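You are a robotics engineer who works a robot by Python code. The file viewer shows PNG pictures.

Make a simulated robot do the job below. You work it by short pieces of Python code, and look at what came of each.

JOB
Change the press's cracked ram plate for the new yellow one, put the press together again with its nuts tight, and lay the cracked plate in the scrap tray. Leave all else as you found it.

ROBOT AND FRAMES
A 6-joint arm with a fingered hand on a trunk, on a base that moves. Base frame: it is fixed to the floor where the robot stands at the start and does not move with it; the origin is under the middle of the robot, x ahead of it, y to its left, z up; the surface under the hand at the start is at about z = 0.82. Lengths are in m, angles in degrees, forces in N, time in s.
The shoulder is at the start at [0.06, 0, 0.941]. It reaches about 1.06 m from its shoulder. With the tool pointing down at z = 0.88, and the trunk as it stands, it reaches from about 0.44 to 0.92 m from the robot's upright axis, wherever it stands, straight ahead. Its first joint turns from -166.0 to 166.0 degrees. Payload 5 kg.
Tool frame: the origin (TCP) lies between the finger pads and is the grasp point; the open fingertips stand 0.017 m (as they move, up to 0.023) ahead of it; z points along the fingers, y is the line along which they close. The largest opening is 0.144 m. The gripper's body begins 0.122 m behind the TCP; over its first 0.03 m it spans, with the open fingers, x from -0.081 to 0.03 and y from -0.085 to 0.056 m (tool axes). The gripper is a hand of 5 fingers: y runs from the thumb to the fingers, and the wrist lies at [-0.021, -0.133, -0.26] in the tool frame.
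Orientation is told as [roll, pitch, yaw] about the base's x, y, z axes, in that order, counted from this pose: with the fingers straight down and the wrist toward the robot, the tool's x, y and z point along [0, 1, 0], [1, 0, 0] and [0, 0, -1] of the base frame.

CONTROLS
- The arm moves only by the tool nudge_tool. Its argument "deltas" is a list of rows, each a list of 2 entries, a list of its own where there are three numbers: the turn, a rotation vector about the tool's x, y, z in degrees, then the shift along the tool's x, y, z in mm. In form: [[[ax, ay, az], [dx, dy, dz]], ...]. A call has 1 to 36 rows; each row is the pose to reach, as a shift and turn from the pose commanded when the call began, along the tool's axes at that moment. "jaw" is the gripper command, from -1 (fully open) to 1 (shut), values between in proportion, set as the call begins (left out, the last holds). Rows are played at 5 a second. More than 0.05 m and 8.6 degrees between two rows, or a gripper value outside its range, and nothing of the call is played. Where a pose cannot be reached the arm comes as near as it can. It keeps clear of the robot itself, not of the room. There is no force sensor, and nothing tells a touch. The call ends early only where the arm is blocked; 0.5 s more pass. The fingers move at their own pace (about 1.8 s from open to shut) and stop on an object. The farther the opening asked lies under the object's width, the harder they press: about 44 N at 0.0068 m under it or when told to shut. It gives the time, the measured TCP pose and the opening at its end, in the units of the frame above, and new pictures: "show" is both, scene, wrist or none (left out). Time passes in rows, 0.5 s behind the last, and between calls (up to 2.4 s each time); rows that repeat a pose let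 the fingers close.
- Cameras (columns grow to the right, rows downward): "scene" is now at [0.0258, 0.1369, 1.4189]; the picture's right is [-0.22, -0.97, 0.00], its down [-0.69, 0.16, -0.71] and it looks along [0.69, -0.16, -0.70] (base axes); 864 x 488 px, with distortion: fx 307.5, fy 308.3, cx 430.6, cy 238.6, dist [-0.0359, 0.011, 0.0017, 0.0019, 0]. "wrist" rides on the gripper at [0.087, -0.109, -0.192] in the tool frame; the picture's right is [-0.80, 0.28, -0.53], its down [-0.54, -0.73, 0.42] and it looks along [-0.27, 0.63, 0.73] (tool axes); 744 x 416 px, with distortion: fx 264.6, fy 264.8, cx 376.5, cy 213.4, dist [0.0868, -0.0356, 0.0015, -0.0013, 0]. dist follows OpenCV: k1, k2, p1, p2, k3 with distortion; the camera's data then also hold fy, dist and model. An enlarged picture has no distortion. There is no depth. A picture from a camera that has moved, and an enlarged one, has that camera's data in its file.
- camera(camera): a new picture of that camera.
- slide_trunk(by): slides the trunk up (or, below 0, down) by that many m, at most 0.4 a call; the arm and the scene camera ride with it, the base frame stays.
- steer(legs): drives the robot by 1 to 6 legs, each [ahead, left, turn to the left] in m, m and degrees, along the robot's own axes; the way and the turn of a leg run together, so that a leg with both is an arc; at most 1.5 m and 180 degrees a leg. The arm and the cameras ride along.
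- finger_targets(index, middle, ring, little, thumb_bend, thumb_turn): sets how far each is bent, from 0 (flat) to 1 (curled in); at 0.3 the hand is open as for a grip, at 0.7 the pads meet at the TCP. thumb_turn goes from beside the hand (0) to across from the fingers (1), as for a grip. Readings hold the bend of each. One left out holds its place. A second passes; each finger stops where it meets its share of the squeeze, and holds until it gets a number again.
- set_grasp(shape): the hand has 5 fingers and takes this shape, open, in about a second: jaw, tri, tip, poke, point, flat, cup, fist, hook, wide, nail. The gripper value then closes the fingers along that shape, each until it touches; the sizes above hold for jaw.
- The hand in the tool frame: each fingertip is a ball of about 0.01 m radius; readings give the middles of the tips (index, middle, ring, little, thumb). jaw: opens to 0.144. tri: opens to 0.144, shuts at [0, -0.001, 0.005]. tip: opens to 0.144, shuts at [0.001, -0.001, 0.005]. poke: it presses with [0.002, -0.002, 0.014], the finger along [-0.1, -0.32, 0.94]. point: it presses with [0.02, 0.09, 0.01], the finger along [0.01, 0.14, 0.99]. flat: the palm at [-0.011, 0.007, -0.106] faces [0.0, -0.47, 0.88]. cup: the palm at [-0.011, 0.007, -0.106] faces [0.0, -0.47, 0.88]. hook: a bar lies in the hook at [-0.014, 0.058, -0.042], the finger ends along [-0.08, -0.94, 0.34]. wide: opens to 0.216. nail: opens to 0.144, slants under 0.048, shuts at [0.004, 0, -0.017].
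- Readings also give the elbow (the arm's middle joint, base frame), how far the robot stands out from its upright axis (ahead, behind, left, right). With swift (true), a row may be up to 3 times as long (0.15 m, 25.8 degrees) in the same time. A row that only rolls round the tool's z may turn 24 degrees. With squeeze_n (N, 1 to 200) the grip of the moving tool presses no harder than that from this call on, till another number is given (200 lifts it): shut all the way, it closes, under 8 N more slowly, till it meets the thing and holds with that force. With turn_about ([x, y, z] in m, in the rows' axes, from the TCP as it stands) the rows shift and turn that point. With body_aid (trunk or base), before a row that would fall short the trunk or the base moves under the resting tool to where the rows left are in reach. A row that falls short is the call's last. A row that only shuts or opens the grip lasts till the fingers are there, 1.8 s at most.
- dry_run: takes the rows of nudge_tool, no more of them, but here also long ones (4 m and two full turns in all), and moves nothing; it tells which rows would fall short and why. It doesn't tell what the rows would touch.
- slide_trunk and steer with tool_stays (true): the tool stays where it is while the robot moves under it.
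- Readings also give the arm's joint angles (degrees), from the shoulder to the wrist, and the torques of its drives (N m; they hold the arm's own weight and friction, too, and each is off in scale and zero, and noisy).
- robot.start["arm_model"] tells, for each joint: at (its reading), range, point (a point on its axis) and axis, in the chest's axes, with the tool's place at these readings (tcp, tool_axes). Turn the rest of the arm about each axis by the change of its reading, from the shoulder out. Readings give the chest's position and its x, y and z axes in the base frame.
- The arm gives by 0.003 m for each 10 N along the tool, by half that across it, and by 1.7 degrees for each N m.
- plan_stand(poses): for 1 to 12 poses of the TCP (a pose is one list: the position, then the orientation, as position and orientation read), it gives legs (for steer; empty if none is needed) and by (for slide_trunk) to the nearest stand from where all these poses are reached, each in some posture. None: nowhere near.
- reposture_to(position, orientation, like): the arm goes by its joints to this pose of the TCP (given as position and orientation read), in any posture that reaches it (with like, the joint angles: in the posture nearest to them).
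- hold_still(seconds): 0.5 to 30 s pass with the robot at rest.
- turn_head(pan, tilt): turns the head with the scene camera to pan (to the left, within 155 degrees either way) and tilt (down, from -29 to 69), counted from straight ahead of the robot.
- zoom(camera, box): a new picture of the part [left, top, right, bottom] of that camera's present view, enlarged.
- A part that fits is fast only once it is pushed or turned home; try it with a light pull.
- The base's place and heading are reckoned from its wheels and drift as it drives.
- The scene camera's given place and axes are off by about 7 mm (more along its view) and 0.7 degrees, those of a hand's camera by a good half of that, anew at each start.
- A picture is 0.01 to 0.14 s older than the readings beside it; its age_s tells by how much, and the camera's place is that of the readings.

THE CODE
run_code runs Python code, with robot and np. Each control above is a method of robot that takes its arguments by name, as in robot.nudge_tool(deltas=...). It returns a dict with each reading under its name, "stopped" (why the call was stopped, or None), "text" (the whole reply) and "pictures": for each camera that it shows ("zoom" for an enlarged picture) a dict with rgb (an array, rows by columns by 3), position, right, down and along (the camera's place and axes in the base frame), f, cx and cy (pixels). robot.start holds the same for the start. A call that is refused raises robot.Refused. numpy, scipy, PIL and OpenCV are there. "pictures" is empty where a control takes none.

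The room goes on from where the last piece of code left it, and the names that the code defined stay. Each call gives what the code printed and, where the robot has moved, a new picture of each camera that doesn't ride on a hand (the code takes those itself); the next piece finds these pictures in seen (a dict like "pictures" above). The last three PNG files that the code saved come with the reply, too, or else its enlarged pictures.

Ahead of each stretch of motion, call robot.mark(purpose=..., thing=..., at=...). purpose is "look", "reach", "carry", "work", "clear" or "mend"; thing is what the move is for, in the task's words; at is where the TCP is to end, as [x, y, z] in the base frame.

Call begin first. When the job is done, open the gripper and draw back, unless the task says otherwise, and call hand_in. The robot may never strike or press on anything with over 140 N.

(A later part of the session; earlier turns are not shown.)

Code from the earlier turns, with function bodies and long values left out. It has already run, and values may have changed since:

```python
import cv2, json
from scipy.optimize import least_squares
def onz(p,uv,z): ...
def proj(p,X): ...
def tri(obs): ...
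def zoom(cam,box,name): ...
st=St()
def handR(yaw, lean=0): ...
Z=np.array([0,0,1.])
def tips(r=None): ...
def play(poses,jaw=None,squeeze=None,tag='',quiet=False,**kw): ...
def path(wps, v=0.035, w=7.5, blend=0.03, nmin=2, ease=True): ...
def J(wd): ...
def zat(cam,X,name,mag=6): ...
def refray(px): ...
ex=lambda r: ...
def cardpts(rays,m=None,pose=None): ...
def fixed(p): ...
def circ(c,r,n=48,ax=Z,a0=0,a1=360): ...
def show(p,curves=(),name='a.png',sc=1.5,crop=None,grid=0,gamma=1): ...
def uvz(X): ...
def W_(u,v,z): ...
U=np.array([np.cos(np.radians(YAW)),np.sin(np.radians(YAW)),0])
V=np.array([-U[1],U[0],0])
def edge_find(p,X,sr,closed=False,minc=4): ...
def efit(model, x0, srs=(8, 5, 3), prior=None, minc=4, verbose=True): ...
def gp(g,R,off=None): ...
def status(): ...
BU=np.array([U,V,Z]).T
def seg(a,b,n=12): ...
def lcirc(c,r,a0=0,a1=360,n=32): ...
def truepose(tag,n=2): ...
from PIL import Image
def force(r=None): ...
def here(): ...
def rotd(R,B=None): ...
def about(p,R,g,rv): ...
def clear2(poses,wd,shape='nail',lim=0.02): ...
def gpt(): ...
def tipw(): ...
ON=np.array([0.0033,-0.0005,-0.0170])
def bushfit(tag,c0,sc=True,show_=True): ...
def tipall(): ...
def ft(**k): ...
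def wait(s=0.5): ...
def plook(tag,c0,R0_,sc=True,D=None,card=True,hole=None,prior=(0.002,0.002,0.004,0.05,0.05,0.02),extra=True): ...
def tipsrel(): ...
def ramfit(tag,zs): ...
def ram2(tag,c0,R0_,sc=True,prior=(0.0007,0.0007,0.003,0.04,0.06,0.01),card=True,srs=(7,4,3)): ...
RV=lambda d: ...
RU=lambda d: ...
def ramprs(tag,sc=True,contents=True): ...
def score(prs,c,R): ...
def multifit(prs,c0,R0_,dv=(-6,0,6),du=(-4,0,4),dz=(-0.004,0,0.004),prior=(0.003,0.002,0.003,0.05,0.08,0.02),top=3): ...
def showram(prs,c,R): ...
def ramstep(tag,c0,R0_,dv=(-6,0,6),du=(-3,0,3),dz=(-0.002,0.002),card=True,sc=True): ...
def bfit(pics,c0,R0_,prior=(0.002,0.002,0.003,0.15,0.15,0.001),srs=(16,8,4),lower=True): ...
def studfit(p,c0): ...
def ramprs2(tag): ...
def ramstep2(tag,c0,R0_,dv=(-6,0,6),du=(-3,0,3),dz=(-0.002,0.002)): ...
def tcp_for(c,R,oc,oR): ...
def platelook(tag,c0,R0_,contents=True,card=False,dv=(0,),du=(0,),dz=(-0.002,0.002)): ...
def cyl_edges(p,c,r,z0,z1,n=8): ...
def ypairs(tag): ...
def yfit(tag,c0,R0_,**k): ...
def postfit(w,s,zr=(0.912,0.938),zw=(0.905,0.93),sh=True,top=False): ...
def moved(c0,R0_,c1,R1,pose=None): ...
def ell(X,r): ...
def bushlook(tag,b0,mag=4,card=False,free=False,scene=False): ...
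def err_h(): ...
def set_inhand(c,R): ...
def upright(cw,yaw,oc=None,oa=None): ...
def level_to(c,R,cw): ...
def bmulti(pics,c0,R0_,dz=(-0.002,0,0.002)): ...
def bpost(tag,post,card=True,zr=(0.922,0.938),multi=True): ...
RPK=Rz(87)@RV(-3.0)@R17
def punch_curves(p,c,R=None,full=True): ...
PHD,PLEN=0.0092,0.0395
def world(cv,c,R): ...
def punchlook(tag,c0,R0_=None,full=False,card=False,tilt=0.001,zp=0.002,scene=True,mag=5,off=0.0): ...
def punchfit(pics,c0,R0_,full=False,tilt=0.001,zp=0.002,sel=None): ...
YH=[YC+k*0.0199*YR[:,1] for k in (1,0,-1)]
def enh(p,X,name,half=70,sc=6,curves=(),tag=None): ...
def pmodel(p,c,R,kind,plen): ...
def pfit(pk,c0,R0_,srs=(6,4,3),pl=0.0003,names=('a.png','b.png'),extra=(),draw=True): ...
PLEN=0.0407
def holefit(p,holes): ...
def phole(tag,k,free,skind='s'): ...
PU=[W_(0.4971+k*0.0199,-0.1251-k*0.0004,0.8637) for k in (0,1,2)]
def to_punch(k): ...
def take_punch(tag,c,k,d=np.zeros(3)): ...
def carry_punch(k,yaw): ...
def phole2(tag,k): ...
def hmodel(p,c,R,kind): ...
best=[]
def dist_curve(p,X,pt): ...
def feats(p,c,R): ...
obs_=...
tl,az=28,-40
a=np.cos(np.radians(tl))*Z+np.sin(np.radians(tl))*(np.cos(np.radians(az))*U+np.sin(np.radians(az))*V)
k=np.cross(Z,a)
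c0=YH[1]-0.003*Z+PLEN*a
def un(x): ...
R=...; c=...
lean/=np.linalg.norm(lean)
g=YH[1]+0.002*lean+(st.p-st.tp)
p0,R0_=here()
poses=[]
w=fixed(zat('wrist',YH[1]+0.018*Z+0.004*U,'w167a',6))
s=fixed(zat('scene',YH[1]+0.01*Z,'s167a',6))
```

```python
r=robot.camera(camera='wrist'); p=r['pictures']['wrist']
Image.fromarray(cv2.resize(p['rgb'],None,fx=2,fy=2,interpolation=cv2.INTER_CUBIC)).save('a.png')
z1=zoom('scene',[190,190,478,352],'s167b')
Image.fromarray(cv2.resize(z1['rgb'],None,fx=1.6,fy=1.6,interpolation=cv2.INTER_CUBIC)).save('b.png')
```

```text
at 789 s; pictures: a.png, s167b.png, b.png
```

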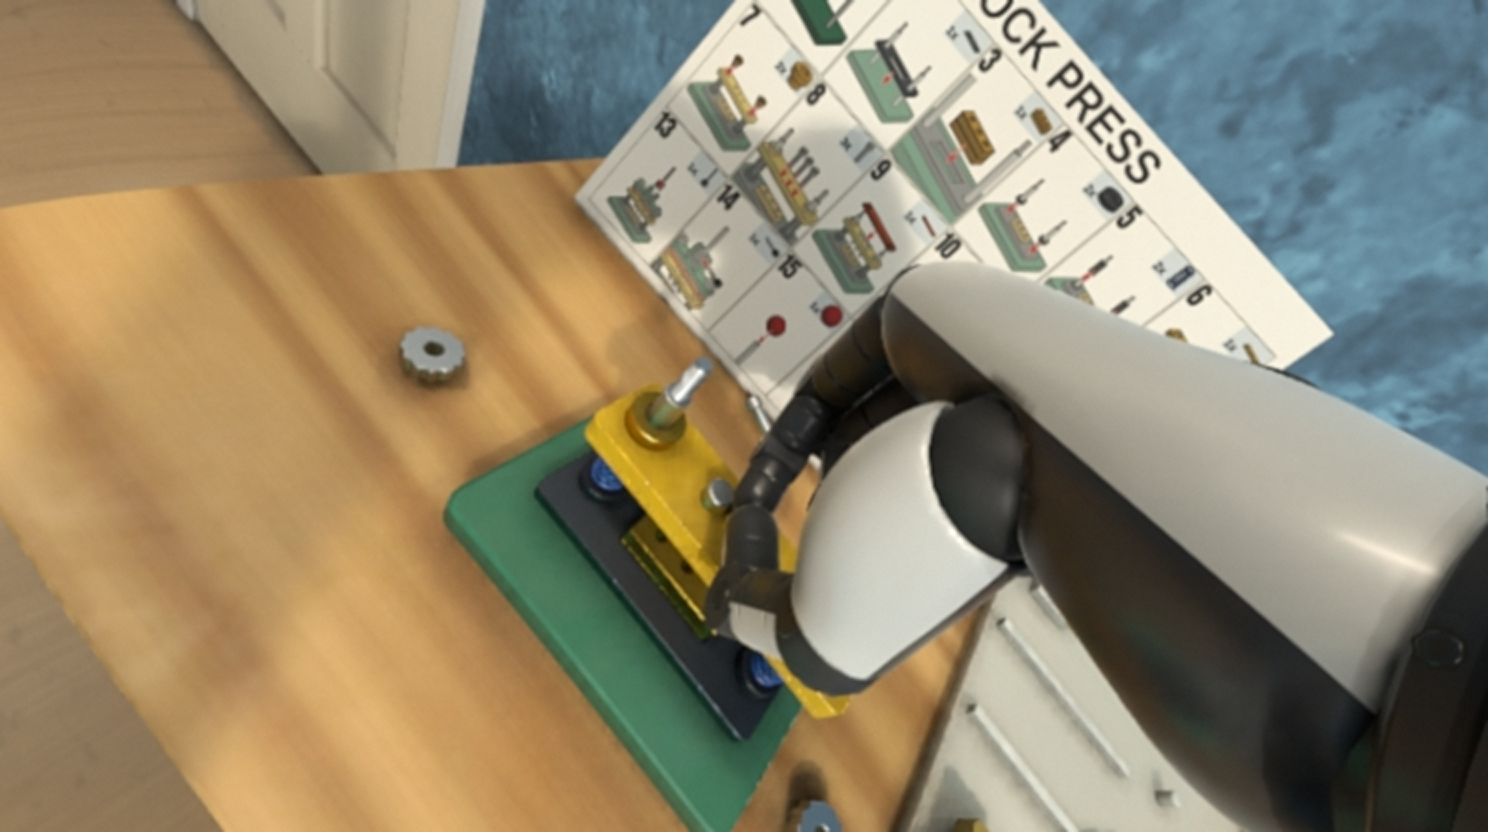

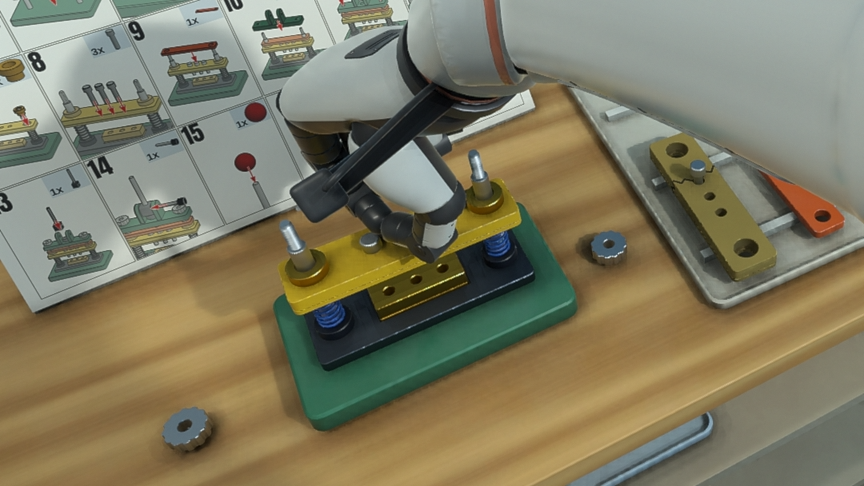

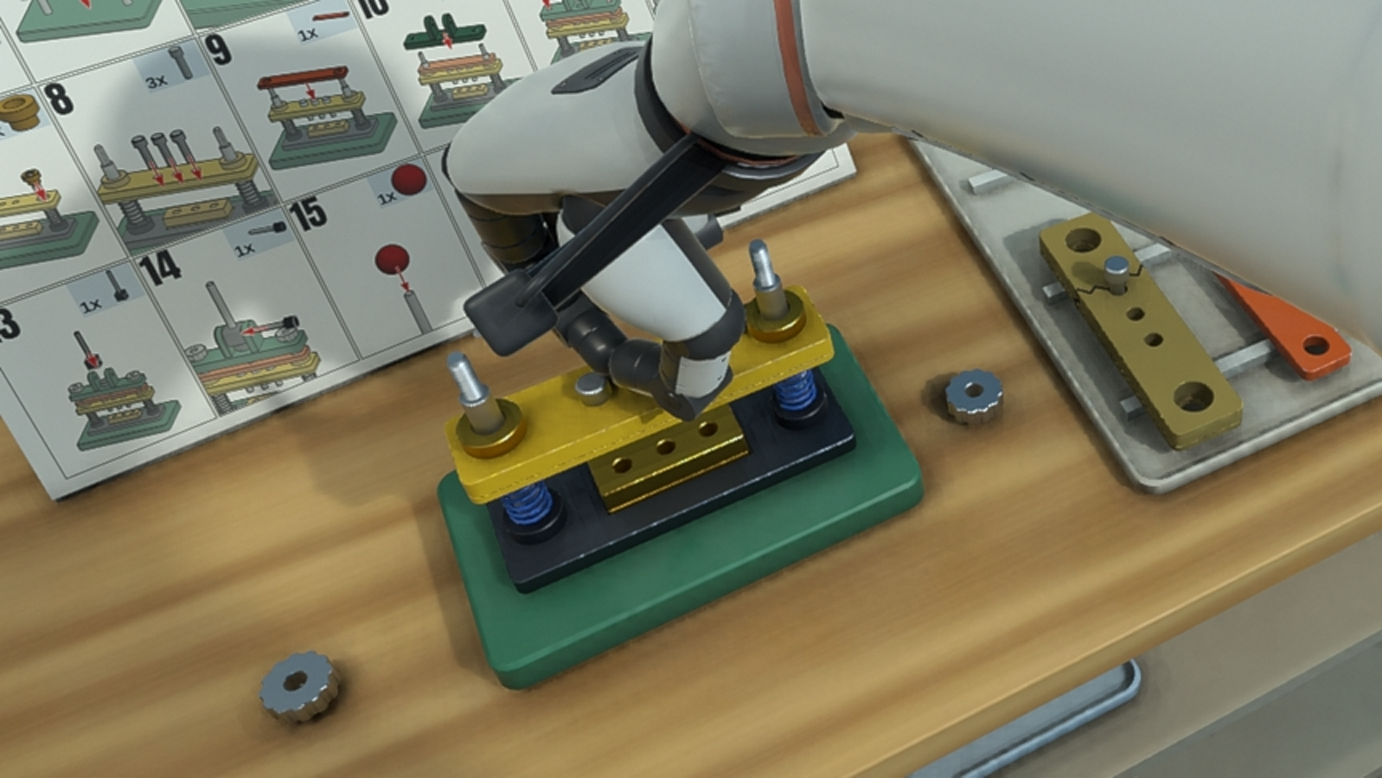

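```python
z1=fixed(zoom('wrist',[320,172,444,241],'w167b'))
show(z1,[],'a.png',sc=1.6,grid=50)
print(uvz(onz(z1,(330,180),0.825)))
cp=cardpts(refray(np.array([[0,800.],[1090,800],[1090,0]]))); print([uvz(q) for q in cp])
```

```text
[0.6881 0.1642 0.825 ]
[array([0.6829, 0.3705, 0.8283]), array([ 0.7137, -0.05  ,  0.826 ]), array([ 0.8629, -0.0285,  1.0863])]
at 789 s; pictures: w167b.png, a.png
```

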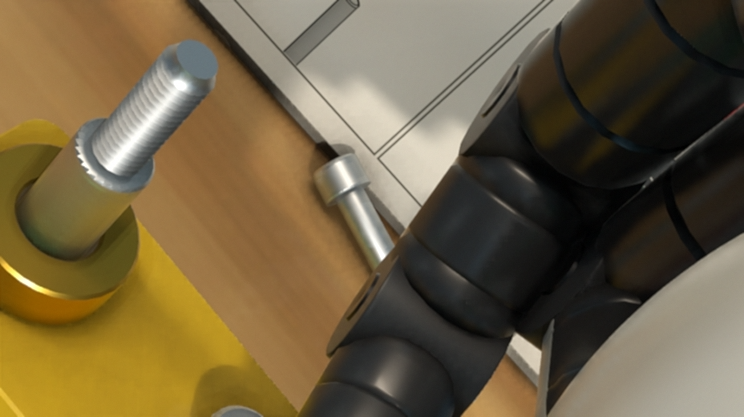

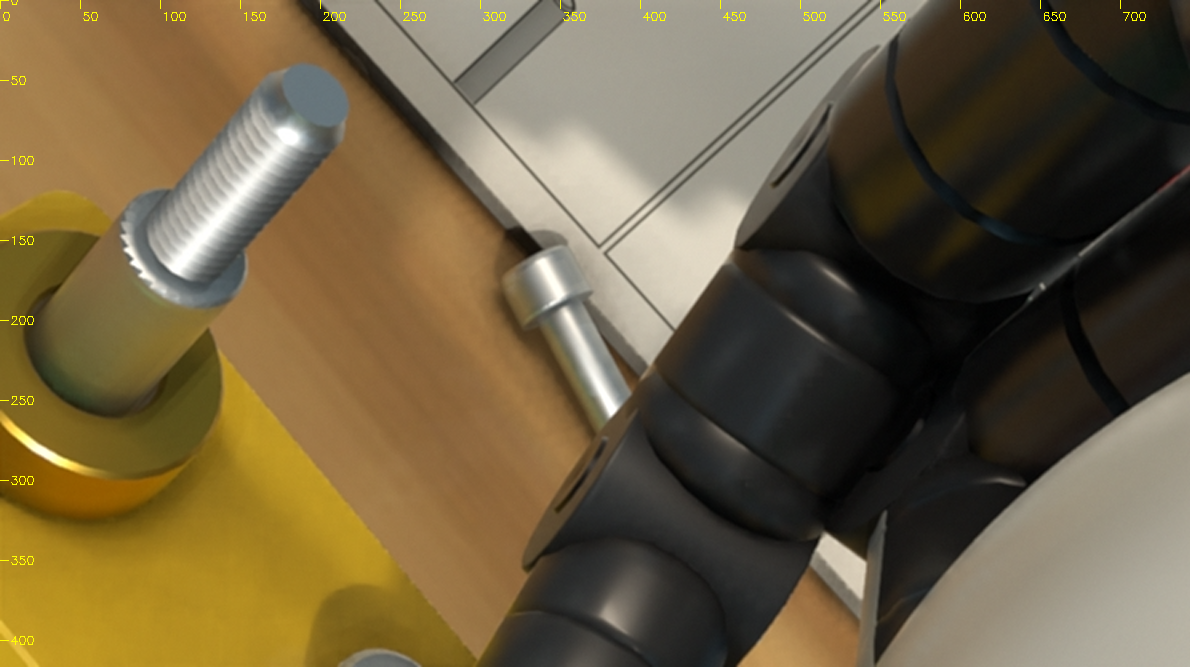

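```python
PU[2]=W_(0.5372,-0.1260,0.8637)
p0,R0_=here()
hov=gp(PU[2]+0.014*Z+0.0018*U-0.0002*V,RPK,ON)
poses=path([(p0+0.066*Z,R0_),(W_(0.515,0.03,0.99),handR(66)),(W_(0.52,-0.06,0.965),handR(91)),(hov[0]+0.035*Z,RPK),hov],v=0.032,w=7,blend=0.02)
print(len(poses),clear2(poses,0.022))
robot.mark(purpose='reach',thing='third punch',at=list(map(float,gp(PU[2]-0.005*Z,RPK,ON)[0])))
play(poses,jaw=J(0.023),quiet=True); print(status(),force(),uvz(st.mp))
c,R=punchlook('168',PU[2],zp=0.0005); t_=np.array(tipw()); print(t_.tolist(),t_.mean(0))
sp=fixed(zat('scene',W_(0.62,0.13,0.865),'s168b',6))
```

```text
16 {}
t 794 err [-4.  -0.3 -0.4] w 0.0225 tips [[3.7, 21.6, -14.4], [3.2, -23.6, -18.2]] F uvz [-1.1  0.6 -2.7] M [ 0.43 -0.12  0.01] [ 0.5384 -0.1241  0.8603]
fit: n 63 med|res| 0.45
 punch top [ 537.4 -126.   863.9] [0. 0. 0.] tip [ 537.4 -126.   823.2]
[[536.0, -103.1, 875.8], [533.8, -148.4, 877.3]] [ 534.9  -125.75  876.55]
at 794 s; pictures: scene, a.png, b.png, s168b.png
```

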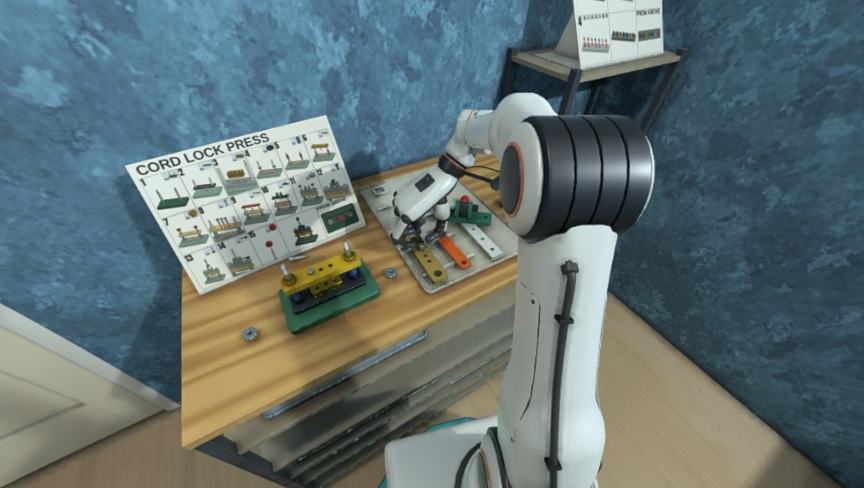

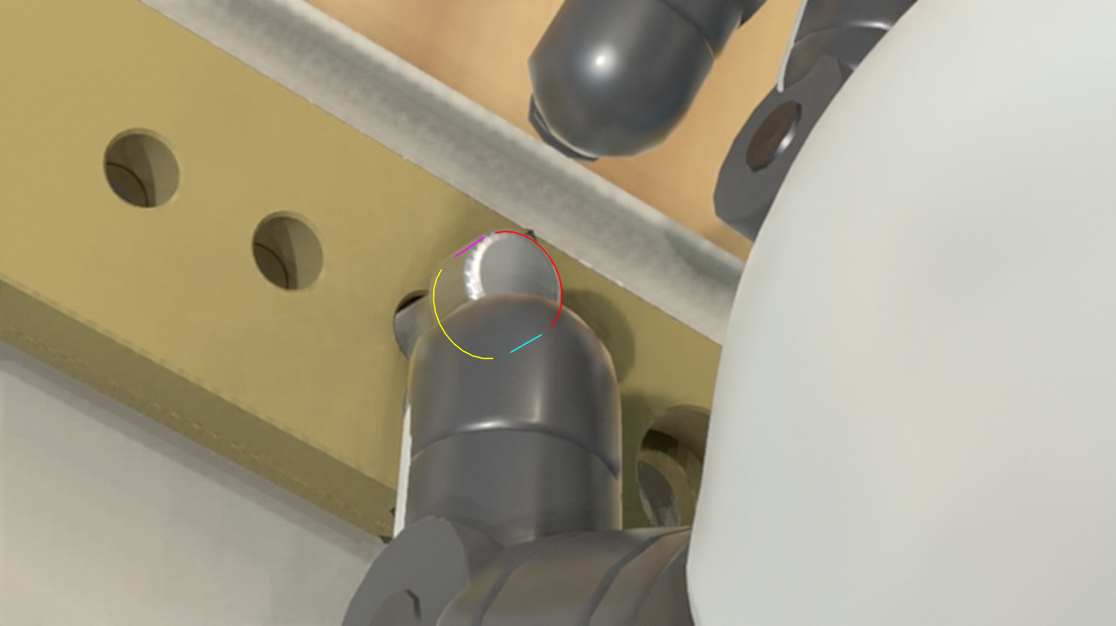

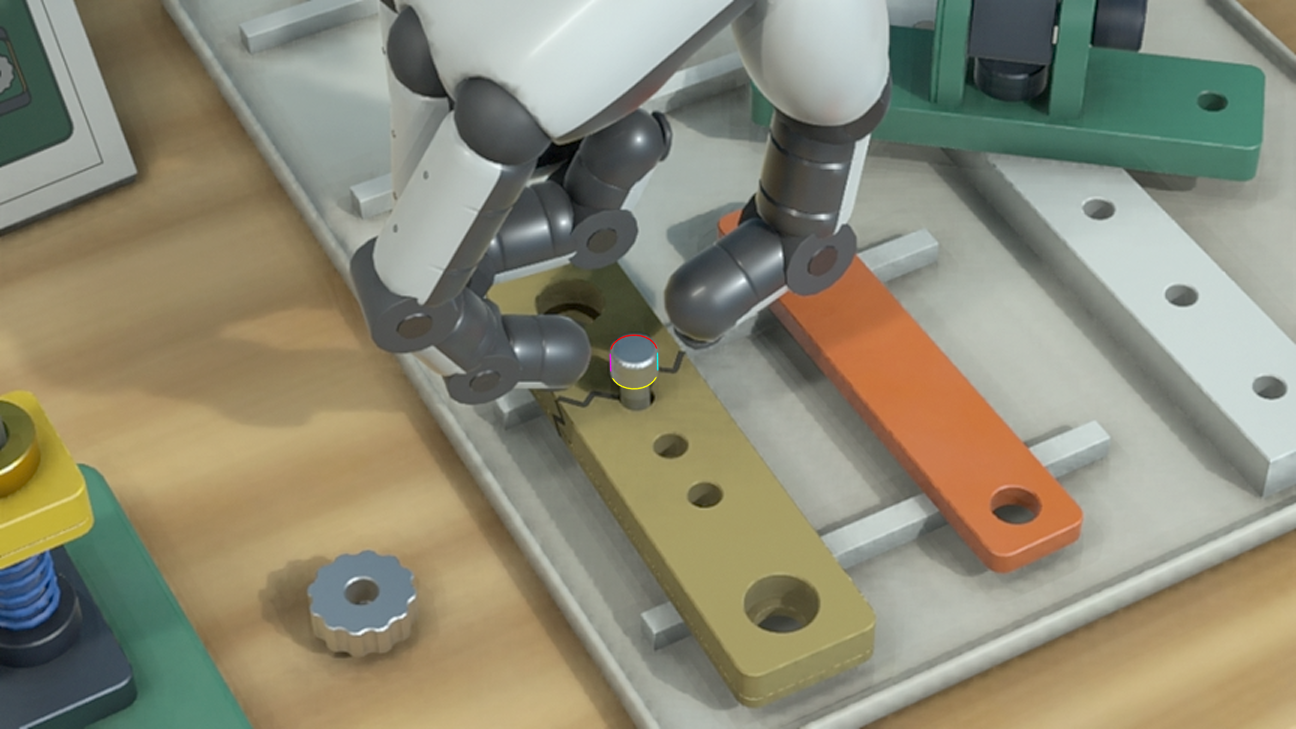

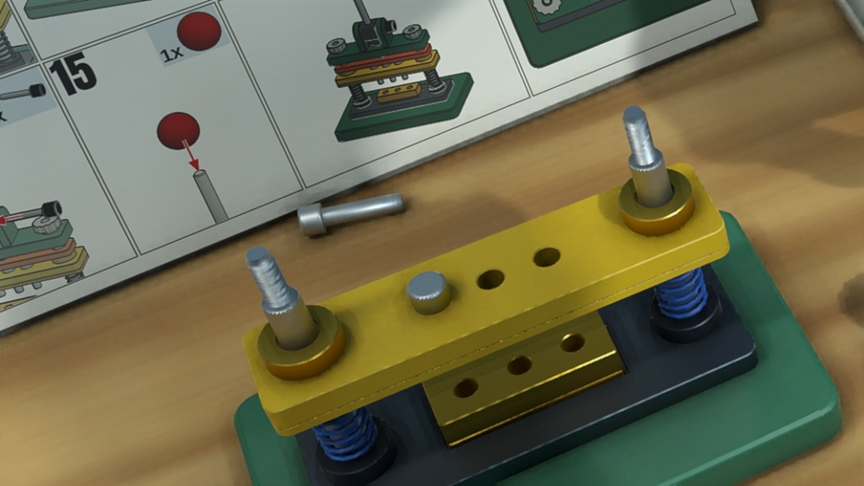

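```python
p0=st.p.copy(); p1=p0+0.0008*U-0.0002*V
poses=[(np.r_[p1[:2],z],RPK) for z in (0.857,0.851,0.8455,0.8425,0.8415)]
play(poses,quiet=True); print(status(),force(),uvz(st.mp))
c,R=punchlook('169',W_(0.5372,-0.1260,0.8637),zp=0.0005); t_=np.array(tipw()); print(t_.tolist(),t_.mean(0))
```

```text
t 795 err [-3.  -0.6  0. ] w 0.0225 tips [[3.7, 21.6, -14.4], [3.2, -23.6, -18.2]] F uvz [-1.5  0.9 -2.4] M [ 0.27 -0.05 -0.01] [ 0.5401 -0.1249  0.8415]
fit: n 82 med|res| 0.48
 punch top [ 536.6 -125.6  864.9] [0. 0. 0.] tip [ 536.6 -125.6  824.2]
[[537.7, -103.8, 857.0], [535.5, -149.1, 858.5]] [ 536.6  -126.45  857.75]
at 795 s; pictures: scene, s169a.png, a.png, b.png
```

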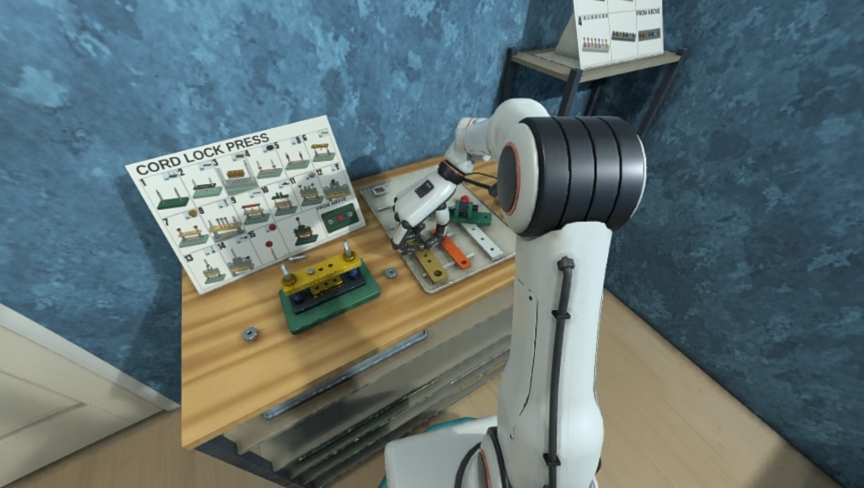

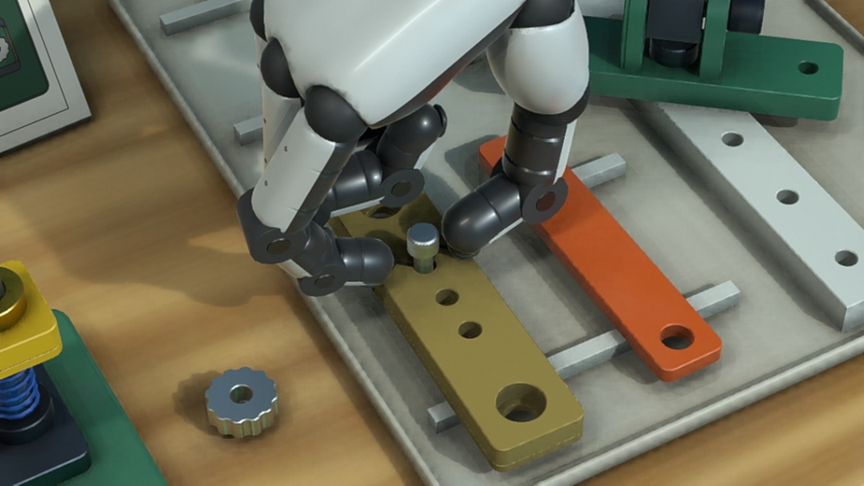

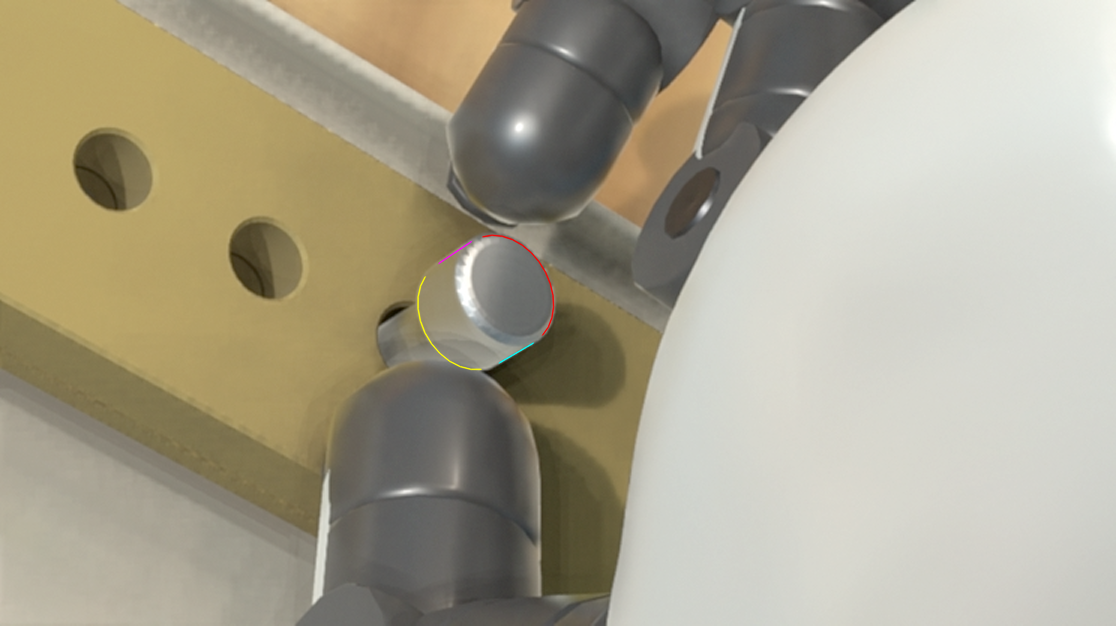

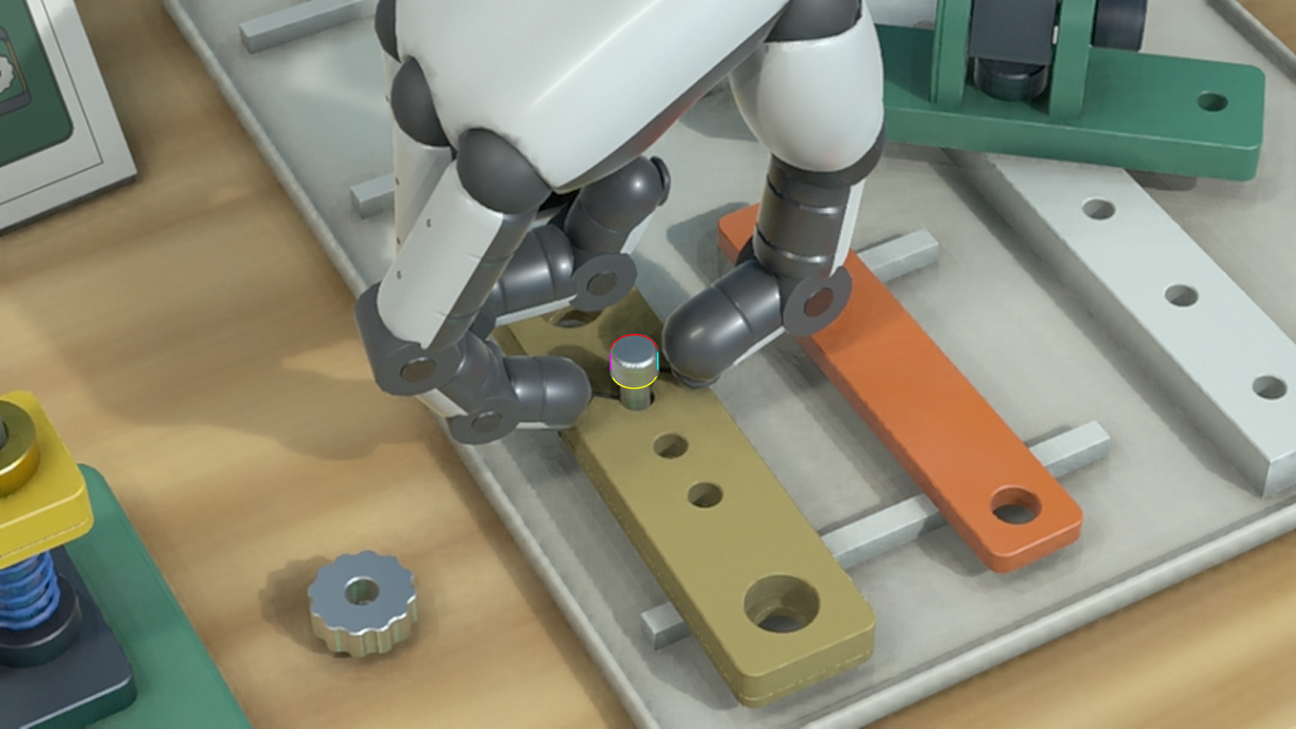

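```python
def take_punch(tag,c,k,d=np.zeros(3)):
    p1=st.p+d
    play([(p1,RPK)],jaw=1,squeeze=5,quiet=True); print(status())
    t=tips(); dd=t[0,1]-t[4,1]
    if not 0.027<dd<0.035: print('bad pinch',dd); return None
    m0=st.mp.copy()
    robot.mark(purpose='carry',thing=['first','second','third'][k]+' punch',at=list(map(float,YH[k]+0.004*Z)))
    play([(p1+dz*Z,RPK) for dz in (0.001,0.004,0.009,0.016,0.024,0.032,0.038)],jaw=1,squeeze=9,quiet=True); print(status(),force(),uvz(st.mp))
    c0=c+(st.mp-m0); st.tp,st.tR=st.mp.copy(),st.mR.copy()
    w=fixed(zat('wrist',c0-0.015*Z,'w'+tag+'a',4.5)); s=fixed(zat('scene',c0-0.015*Z,'s'+tag+'a',6))
    c,R,l=pfit([(w,'w'),(s,'s')],c0,BU,srs=(10,6,4,3)); set_inhand(c,R); print(st.oc,st.oa)
    return c,R,w,s
c,R,w,s=take_punch('170',c,2,0.0008*Z+0.0004*U)
```

```text
t 796 err [-1.4  0.6  0. ] w 0.0081 tips [[4.7, 13.5, -16.4], [3.2, -17.0, -18.3]]
t 798 err [-1.   0.2  0.7] w 0.0070 tips [[4.6, 12.3, -15.4], [3.3, -16.5, -17.2]] F uvz [-1.2  1.  -2.9] M [ 0.27 -0.3  -0.13] [ 0.5427 -0.1247  0.881 ]
fit: n 111 med|res| 0.52
 top [ 537.2 -125.4  902.7] [-4.06  0.27  0.  ] len 39.2 tip [ 537.  -128.2  863.6]
[ 0.0055  0.     -0.0217] [ 0.0012  0.1196 -0.9928]
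at 798 s; pictures: scene, s170a.png, a.png, b.png
```

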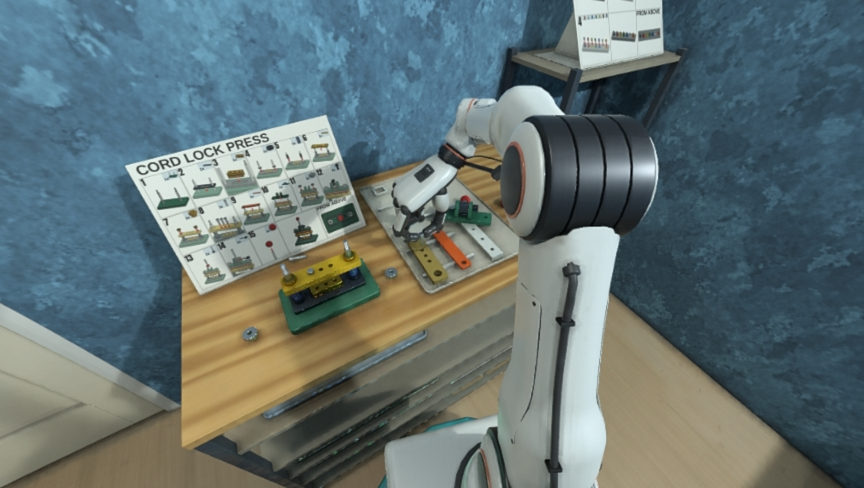

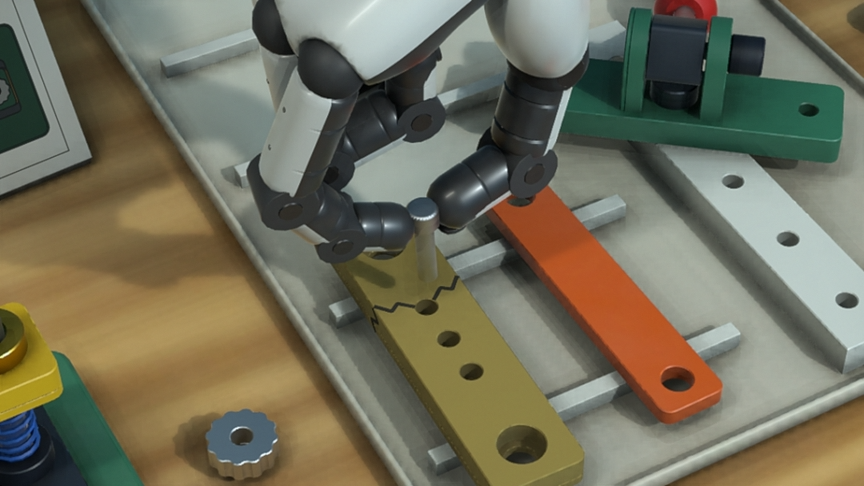

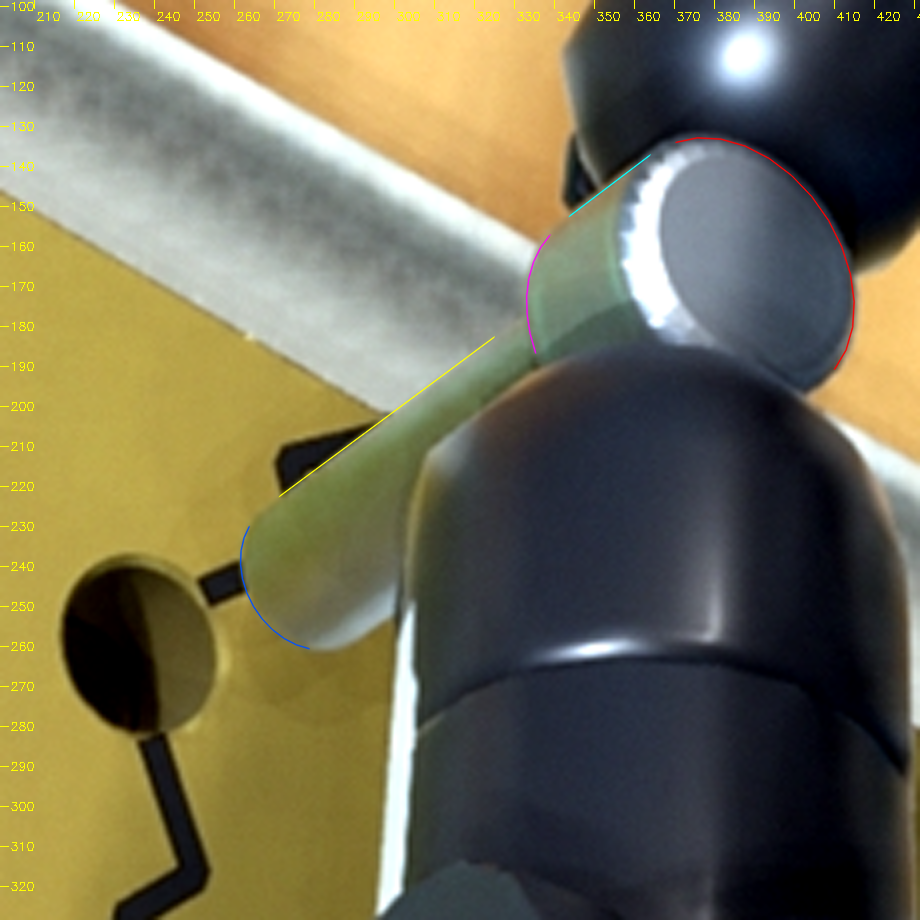

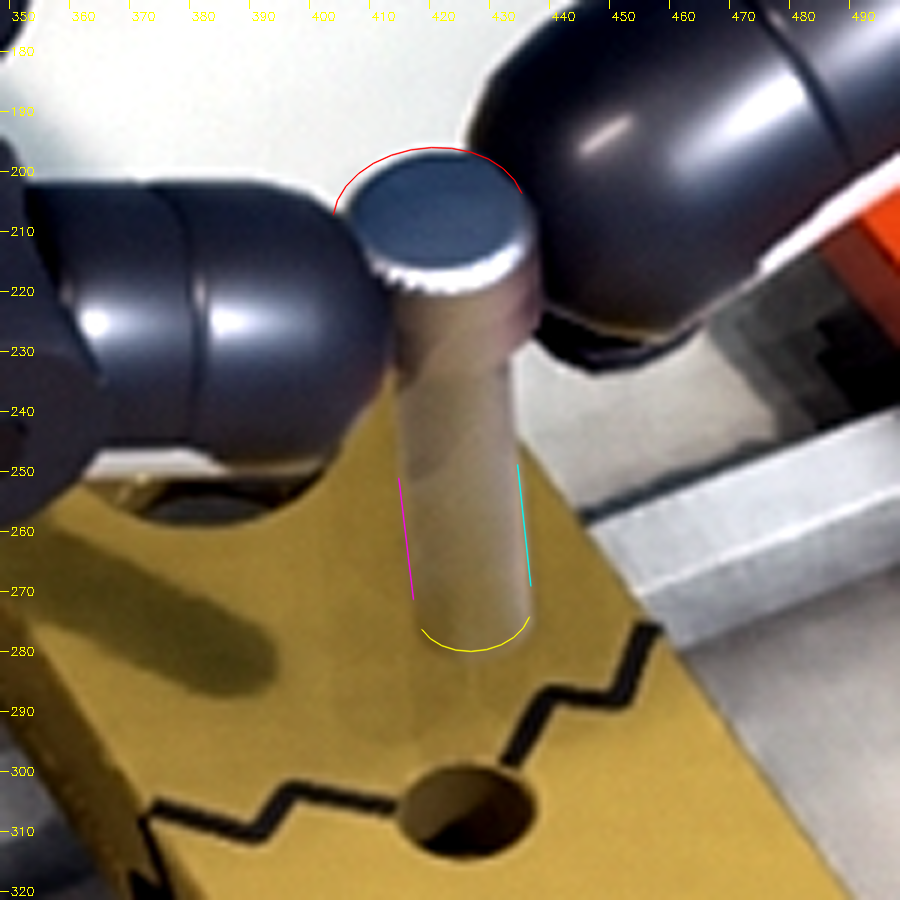

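```python
PLEN=0.0403
c,R,l=pfit([(w,'w'),(s,'s')],c,R,pl=0.00002,draw=False); set_inhand(c,R); print(st.oc,st.oa)
def carry_punch(k,yaw):
    tg=upright(YH[k]+(PLEN+0.005)*Z,yaw); tg=(tg[0]+0.0012*U+0.0007*V,tg[1]); vk=uvz(YH[k])[1]
    mid=upright(W_(0.51,-0.05,0.995),84); mid2=upright(W_(0.512,vk-0.02,1.008),yaw+5)
    return path([(st.p+0.02*Z,st.R),mid,mid2,(tg[0]+0.022*Z,tg[1]),tg],v=0.026,w=5,blend=0.018)
poses=carry_punch(2,55)
cl=clear2(poses,0.01); print(len(poses),cl); print([(uvz(p+R_@st.oc)*1000).round(0).tolist() for p,R_ in poses])
if min([v[0] for v in cl.values()]+[99])>=8:
    play(poses,quiet=True); print(status(),force(),uvz(st.mp))
    c,R,w,s=phole('171',2,[1])
```

```text
fit: n 111 med|res| 0.44
 top [ 536.7 -126.2  903.6] [-2.65 -0.66 -0.03] len 40.3 tip [ 537.1 -128.   863.3]
[ 0.0059 -0.0007 -0.0226] [ 0.016   0.0943 -0.9954]
15 {'studR': (13, 14), 'postR': (18, 14)}
[[538.0, -127.0, 911.0], [536.0, -122.0, 925.0], [530.0, -107.0, 942.0], [524.0, -89.0, 958.0], [518.0, -72.0, 974.0], [512.0, -54.0, 989.0], [510.0, -33.0, 997.0], [511.0, -10.0, 999.0], [511.0, 13.0, 1002.0], [511.0, 36.0, 1004.0], [512.0, 58.0, 1006.0], [521.0, 76.0, 999.0], [532.0, 86.0, 983.0], [536.0, 90.0, 969.0], [536.0, 90.0, 961.0]]
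t 802 err [ 0.1 -1.1  1.7] w 0.0068 tips [[5.3, 12.0, -14.8], [3.3, -16.5, -17.2]] F uvz [ 0.1  0.  -1.2] M [-0.03  0.21 -0.01] [0.5416 0.0858 0.9398]
true-cmd uvz mm [-0.4 -0.9  0.9] z 0.939
 predicted tip - hole [ 0.8 -0.2  5.9]
fit: n 112 med|res| 0.24
 top [536.9  88.8 959.1] [-0.62  0.83  0.  ] len 40.4 tip [536.3  88.4 918.8]
 fitted tip - hole [ 1.4 -0.4  3.4]
fit: n 50 med|res| 0.84
 hole shift seen by scene [-1.6  0.5  0. ]
at 801 s; pictures: scene, s171a.png, a.png, b.png
```

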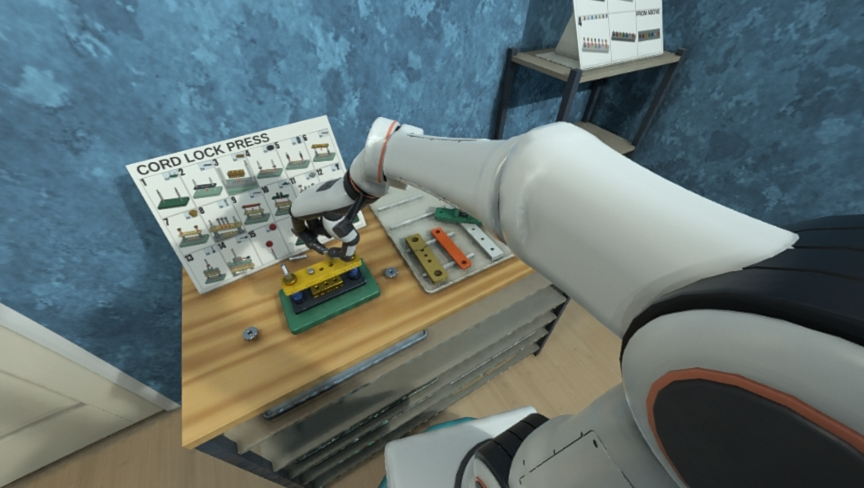

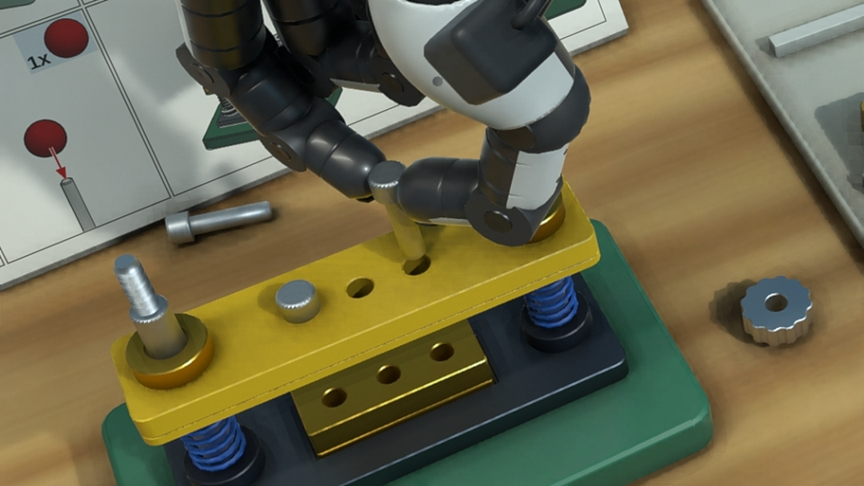

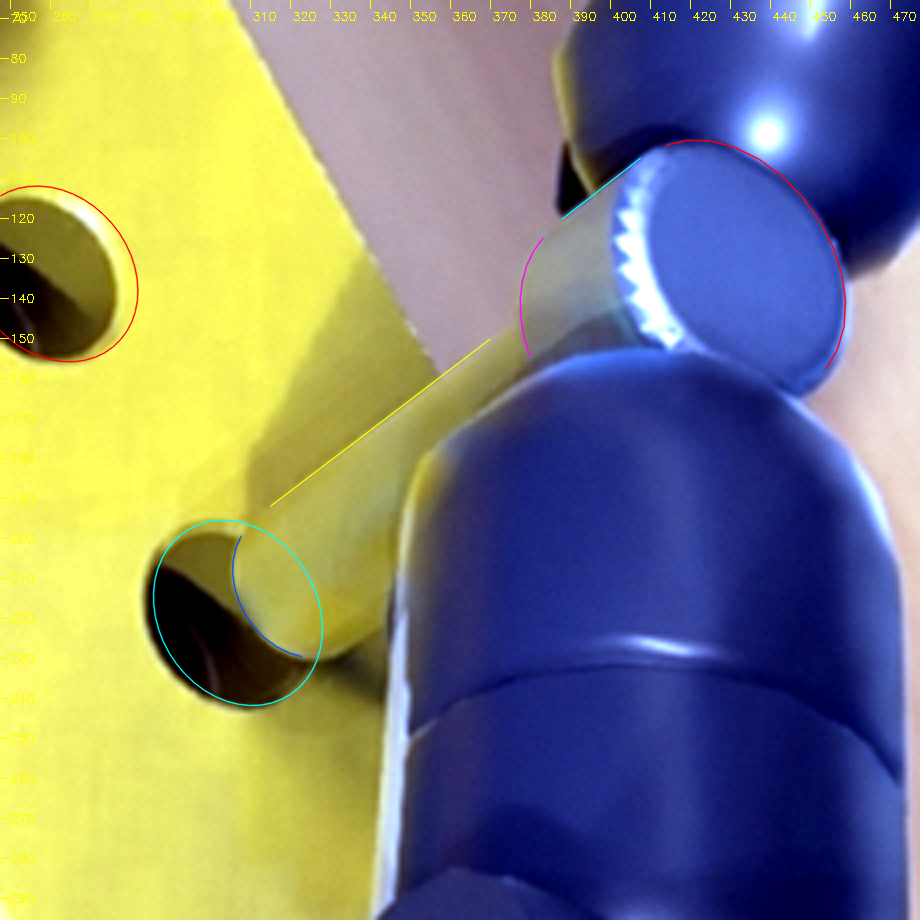

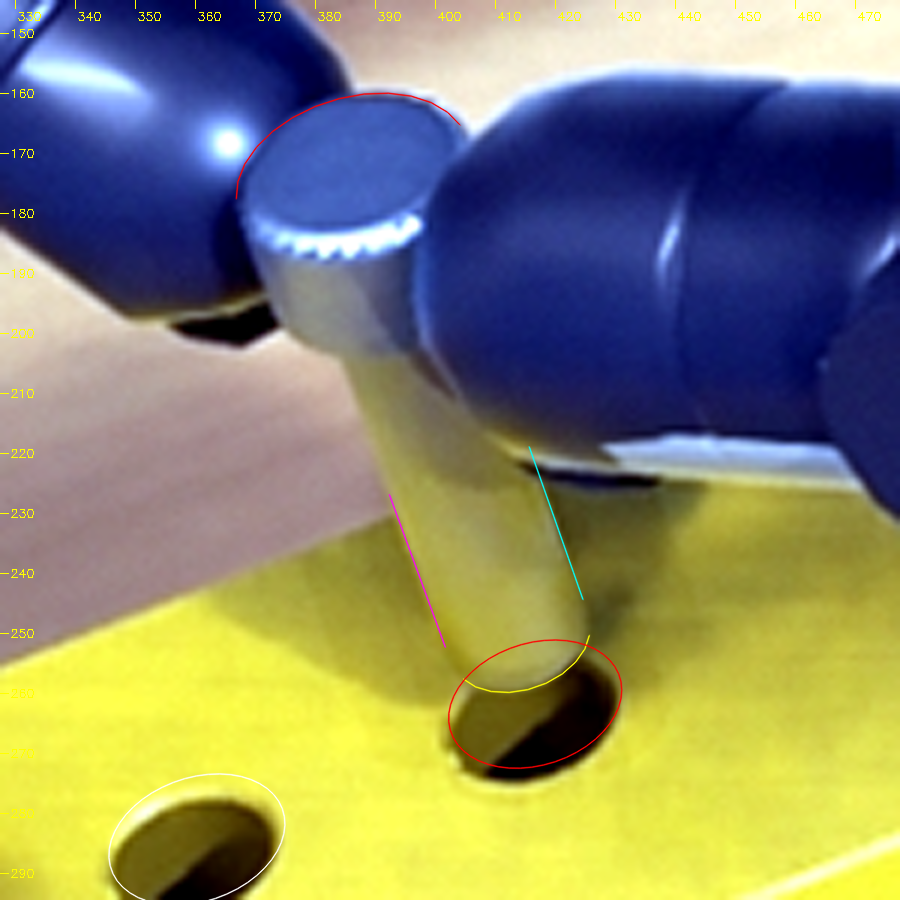

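```python
set_inhand(c,R)
YH=[h-0.0009*U+0.0001*V for h in YH]
p0,R0_=here(); p1=p0-0.0019*U+0.0004*V
play([(p1-0.001*Z,R0_),(p1-0.0026*Z,R0_)],quiet=True); print(status(),force(),uvz(st.mp))
w,s=phole2('172',2)
```

```text
t 802 err [ 0.2  0.9 -0.4] w 0.0068 tips [[5.3, 12.0, -14.8], [3.3, -16.5, -17.2]] F uvz [-0.4 -0.3 -2.3] M [ 0.17 -0.13  0.02] [0.5404 0.0881 0.9351]
true-cmd uvz mm [-0.  -0.1  0.1] z 0.9356
 predicted tip - hole [0.8 0.7 0.1]
at 802 s; pictures: scene, s172a.png, a.png, b.png
```

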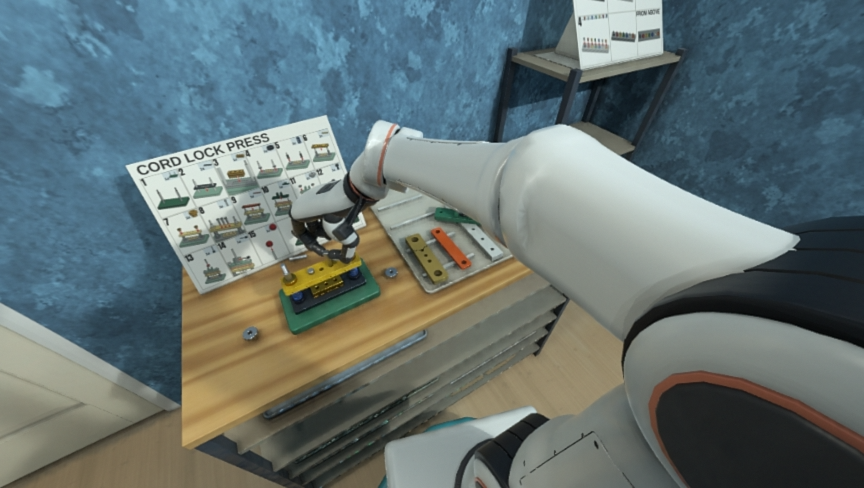

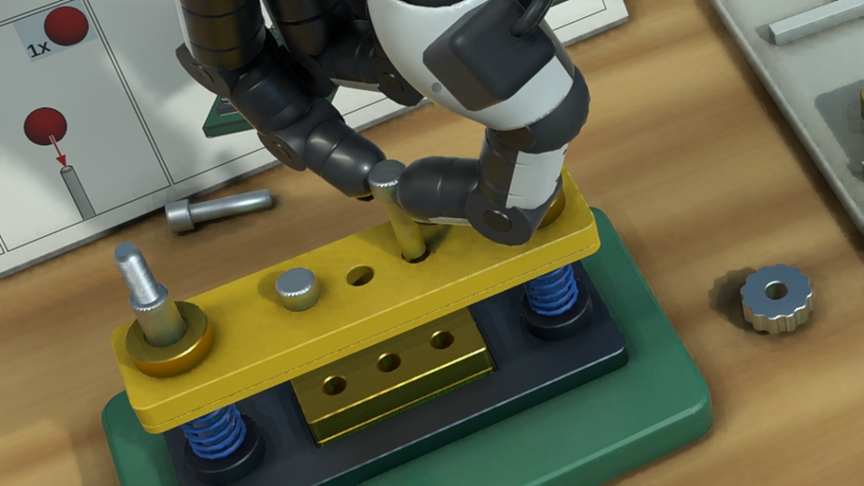

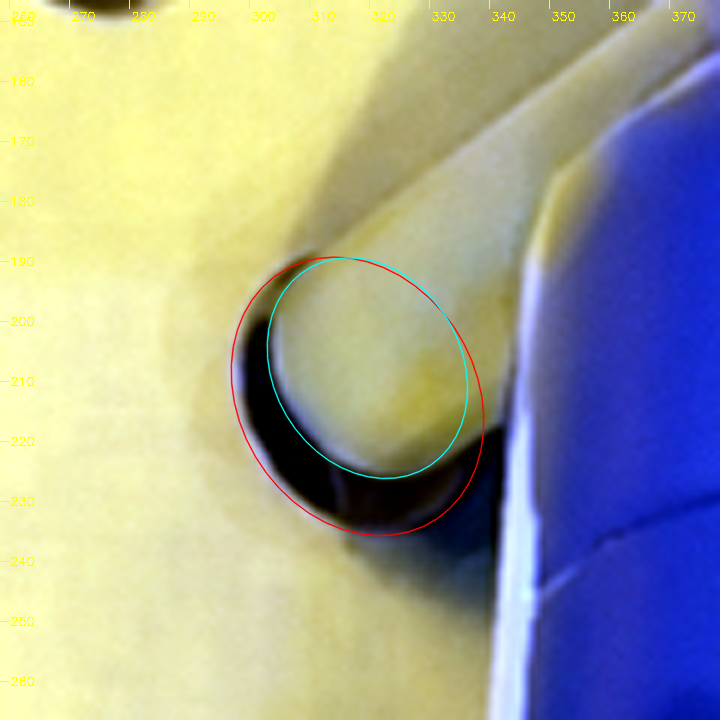

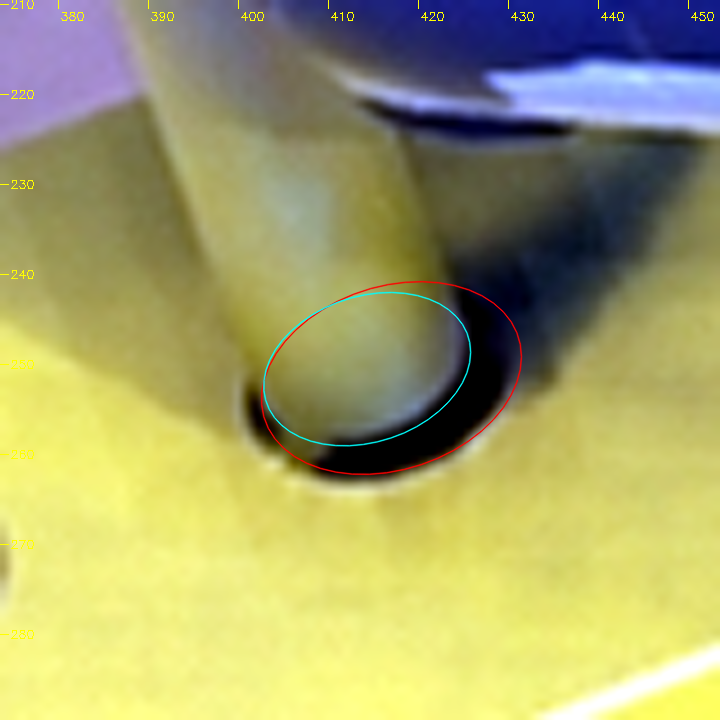

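```python
p0,R0_=here(); p1=p0-0.0008*U-0.0005*V
play([(p1-0.0002*Z,R0_)],quiet=True); print(status(),force(),uvz(st.mp))
w,s=phole2('173',2)
```

```text
t 803 err [-1.5  0.2  0.4] w 0.0068 tips [[5.3, 12.0, -14.8], [3.3, -16.5, -17.2]] F uvz [ 0.6  0.6 -2.9] M [ 0.05 -0.22 -0.06] [0.5377 0.0874 0.9357]
true-cmd uvz mm [-1.4  0.4  0.6] z 0.9359
 predicted tip - hole [-1.3  0.6  0.4]
at 803 s; pictures: scene, s173a.png, a.png, b.png
```

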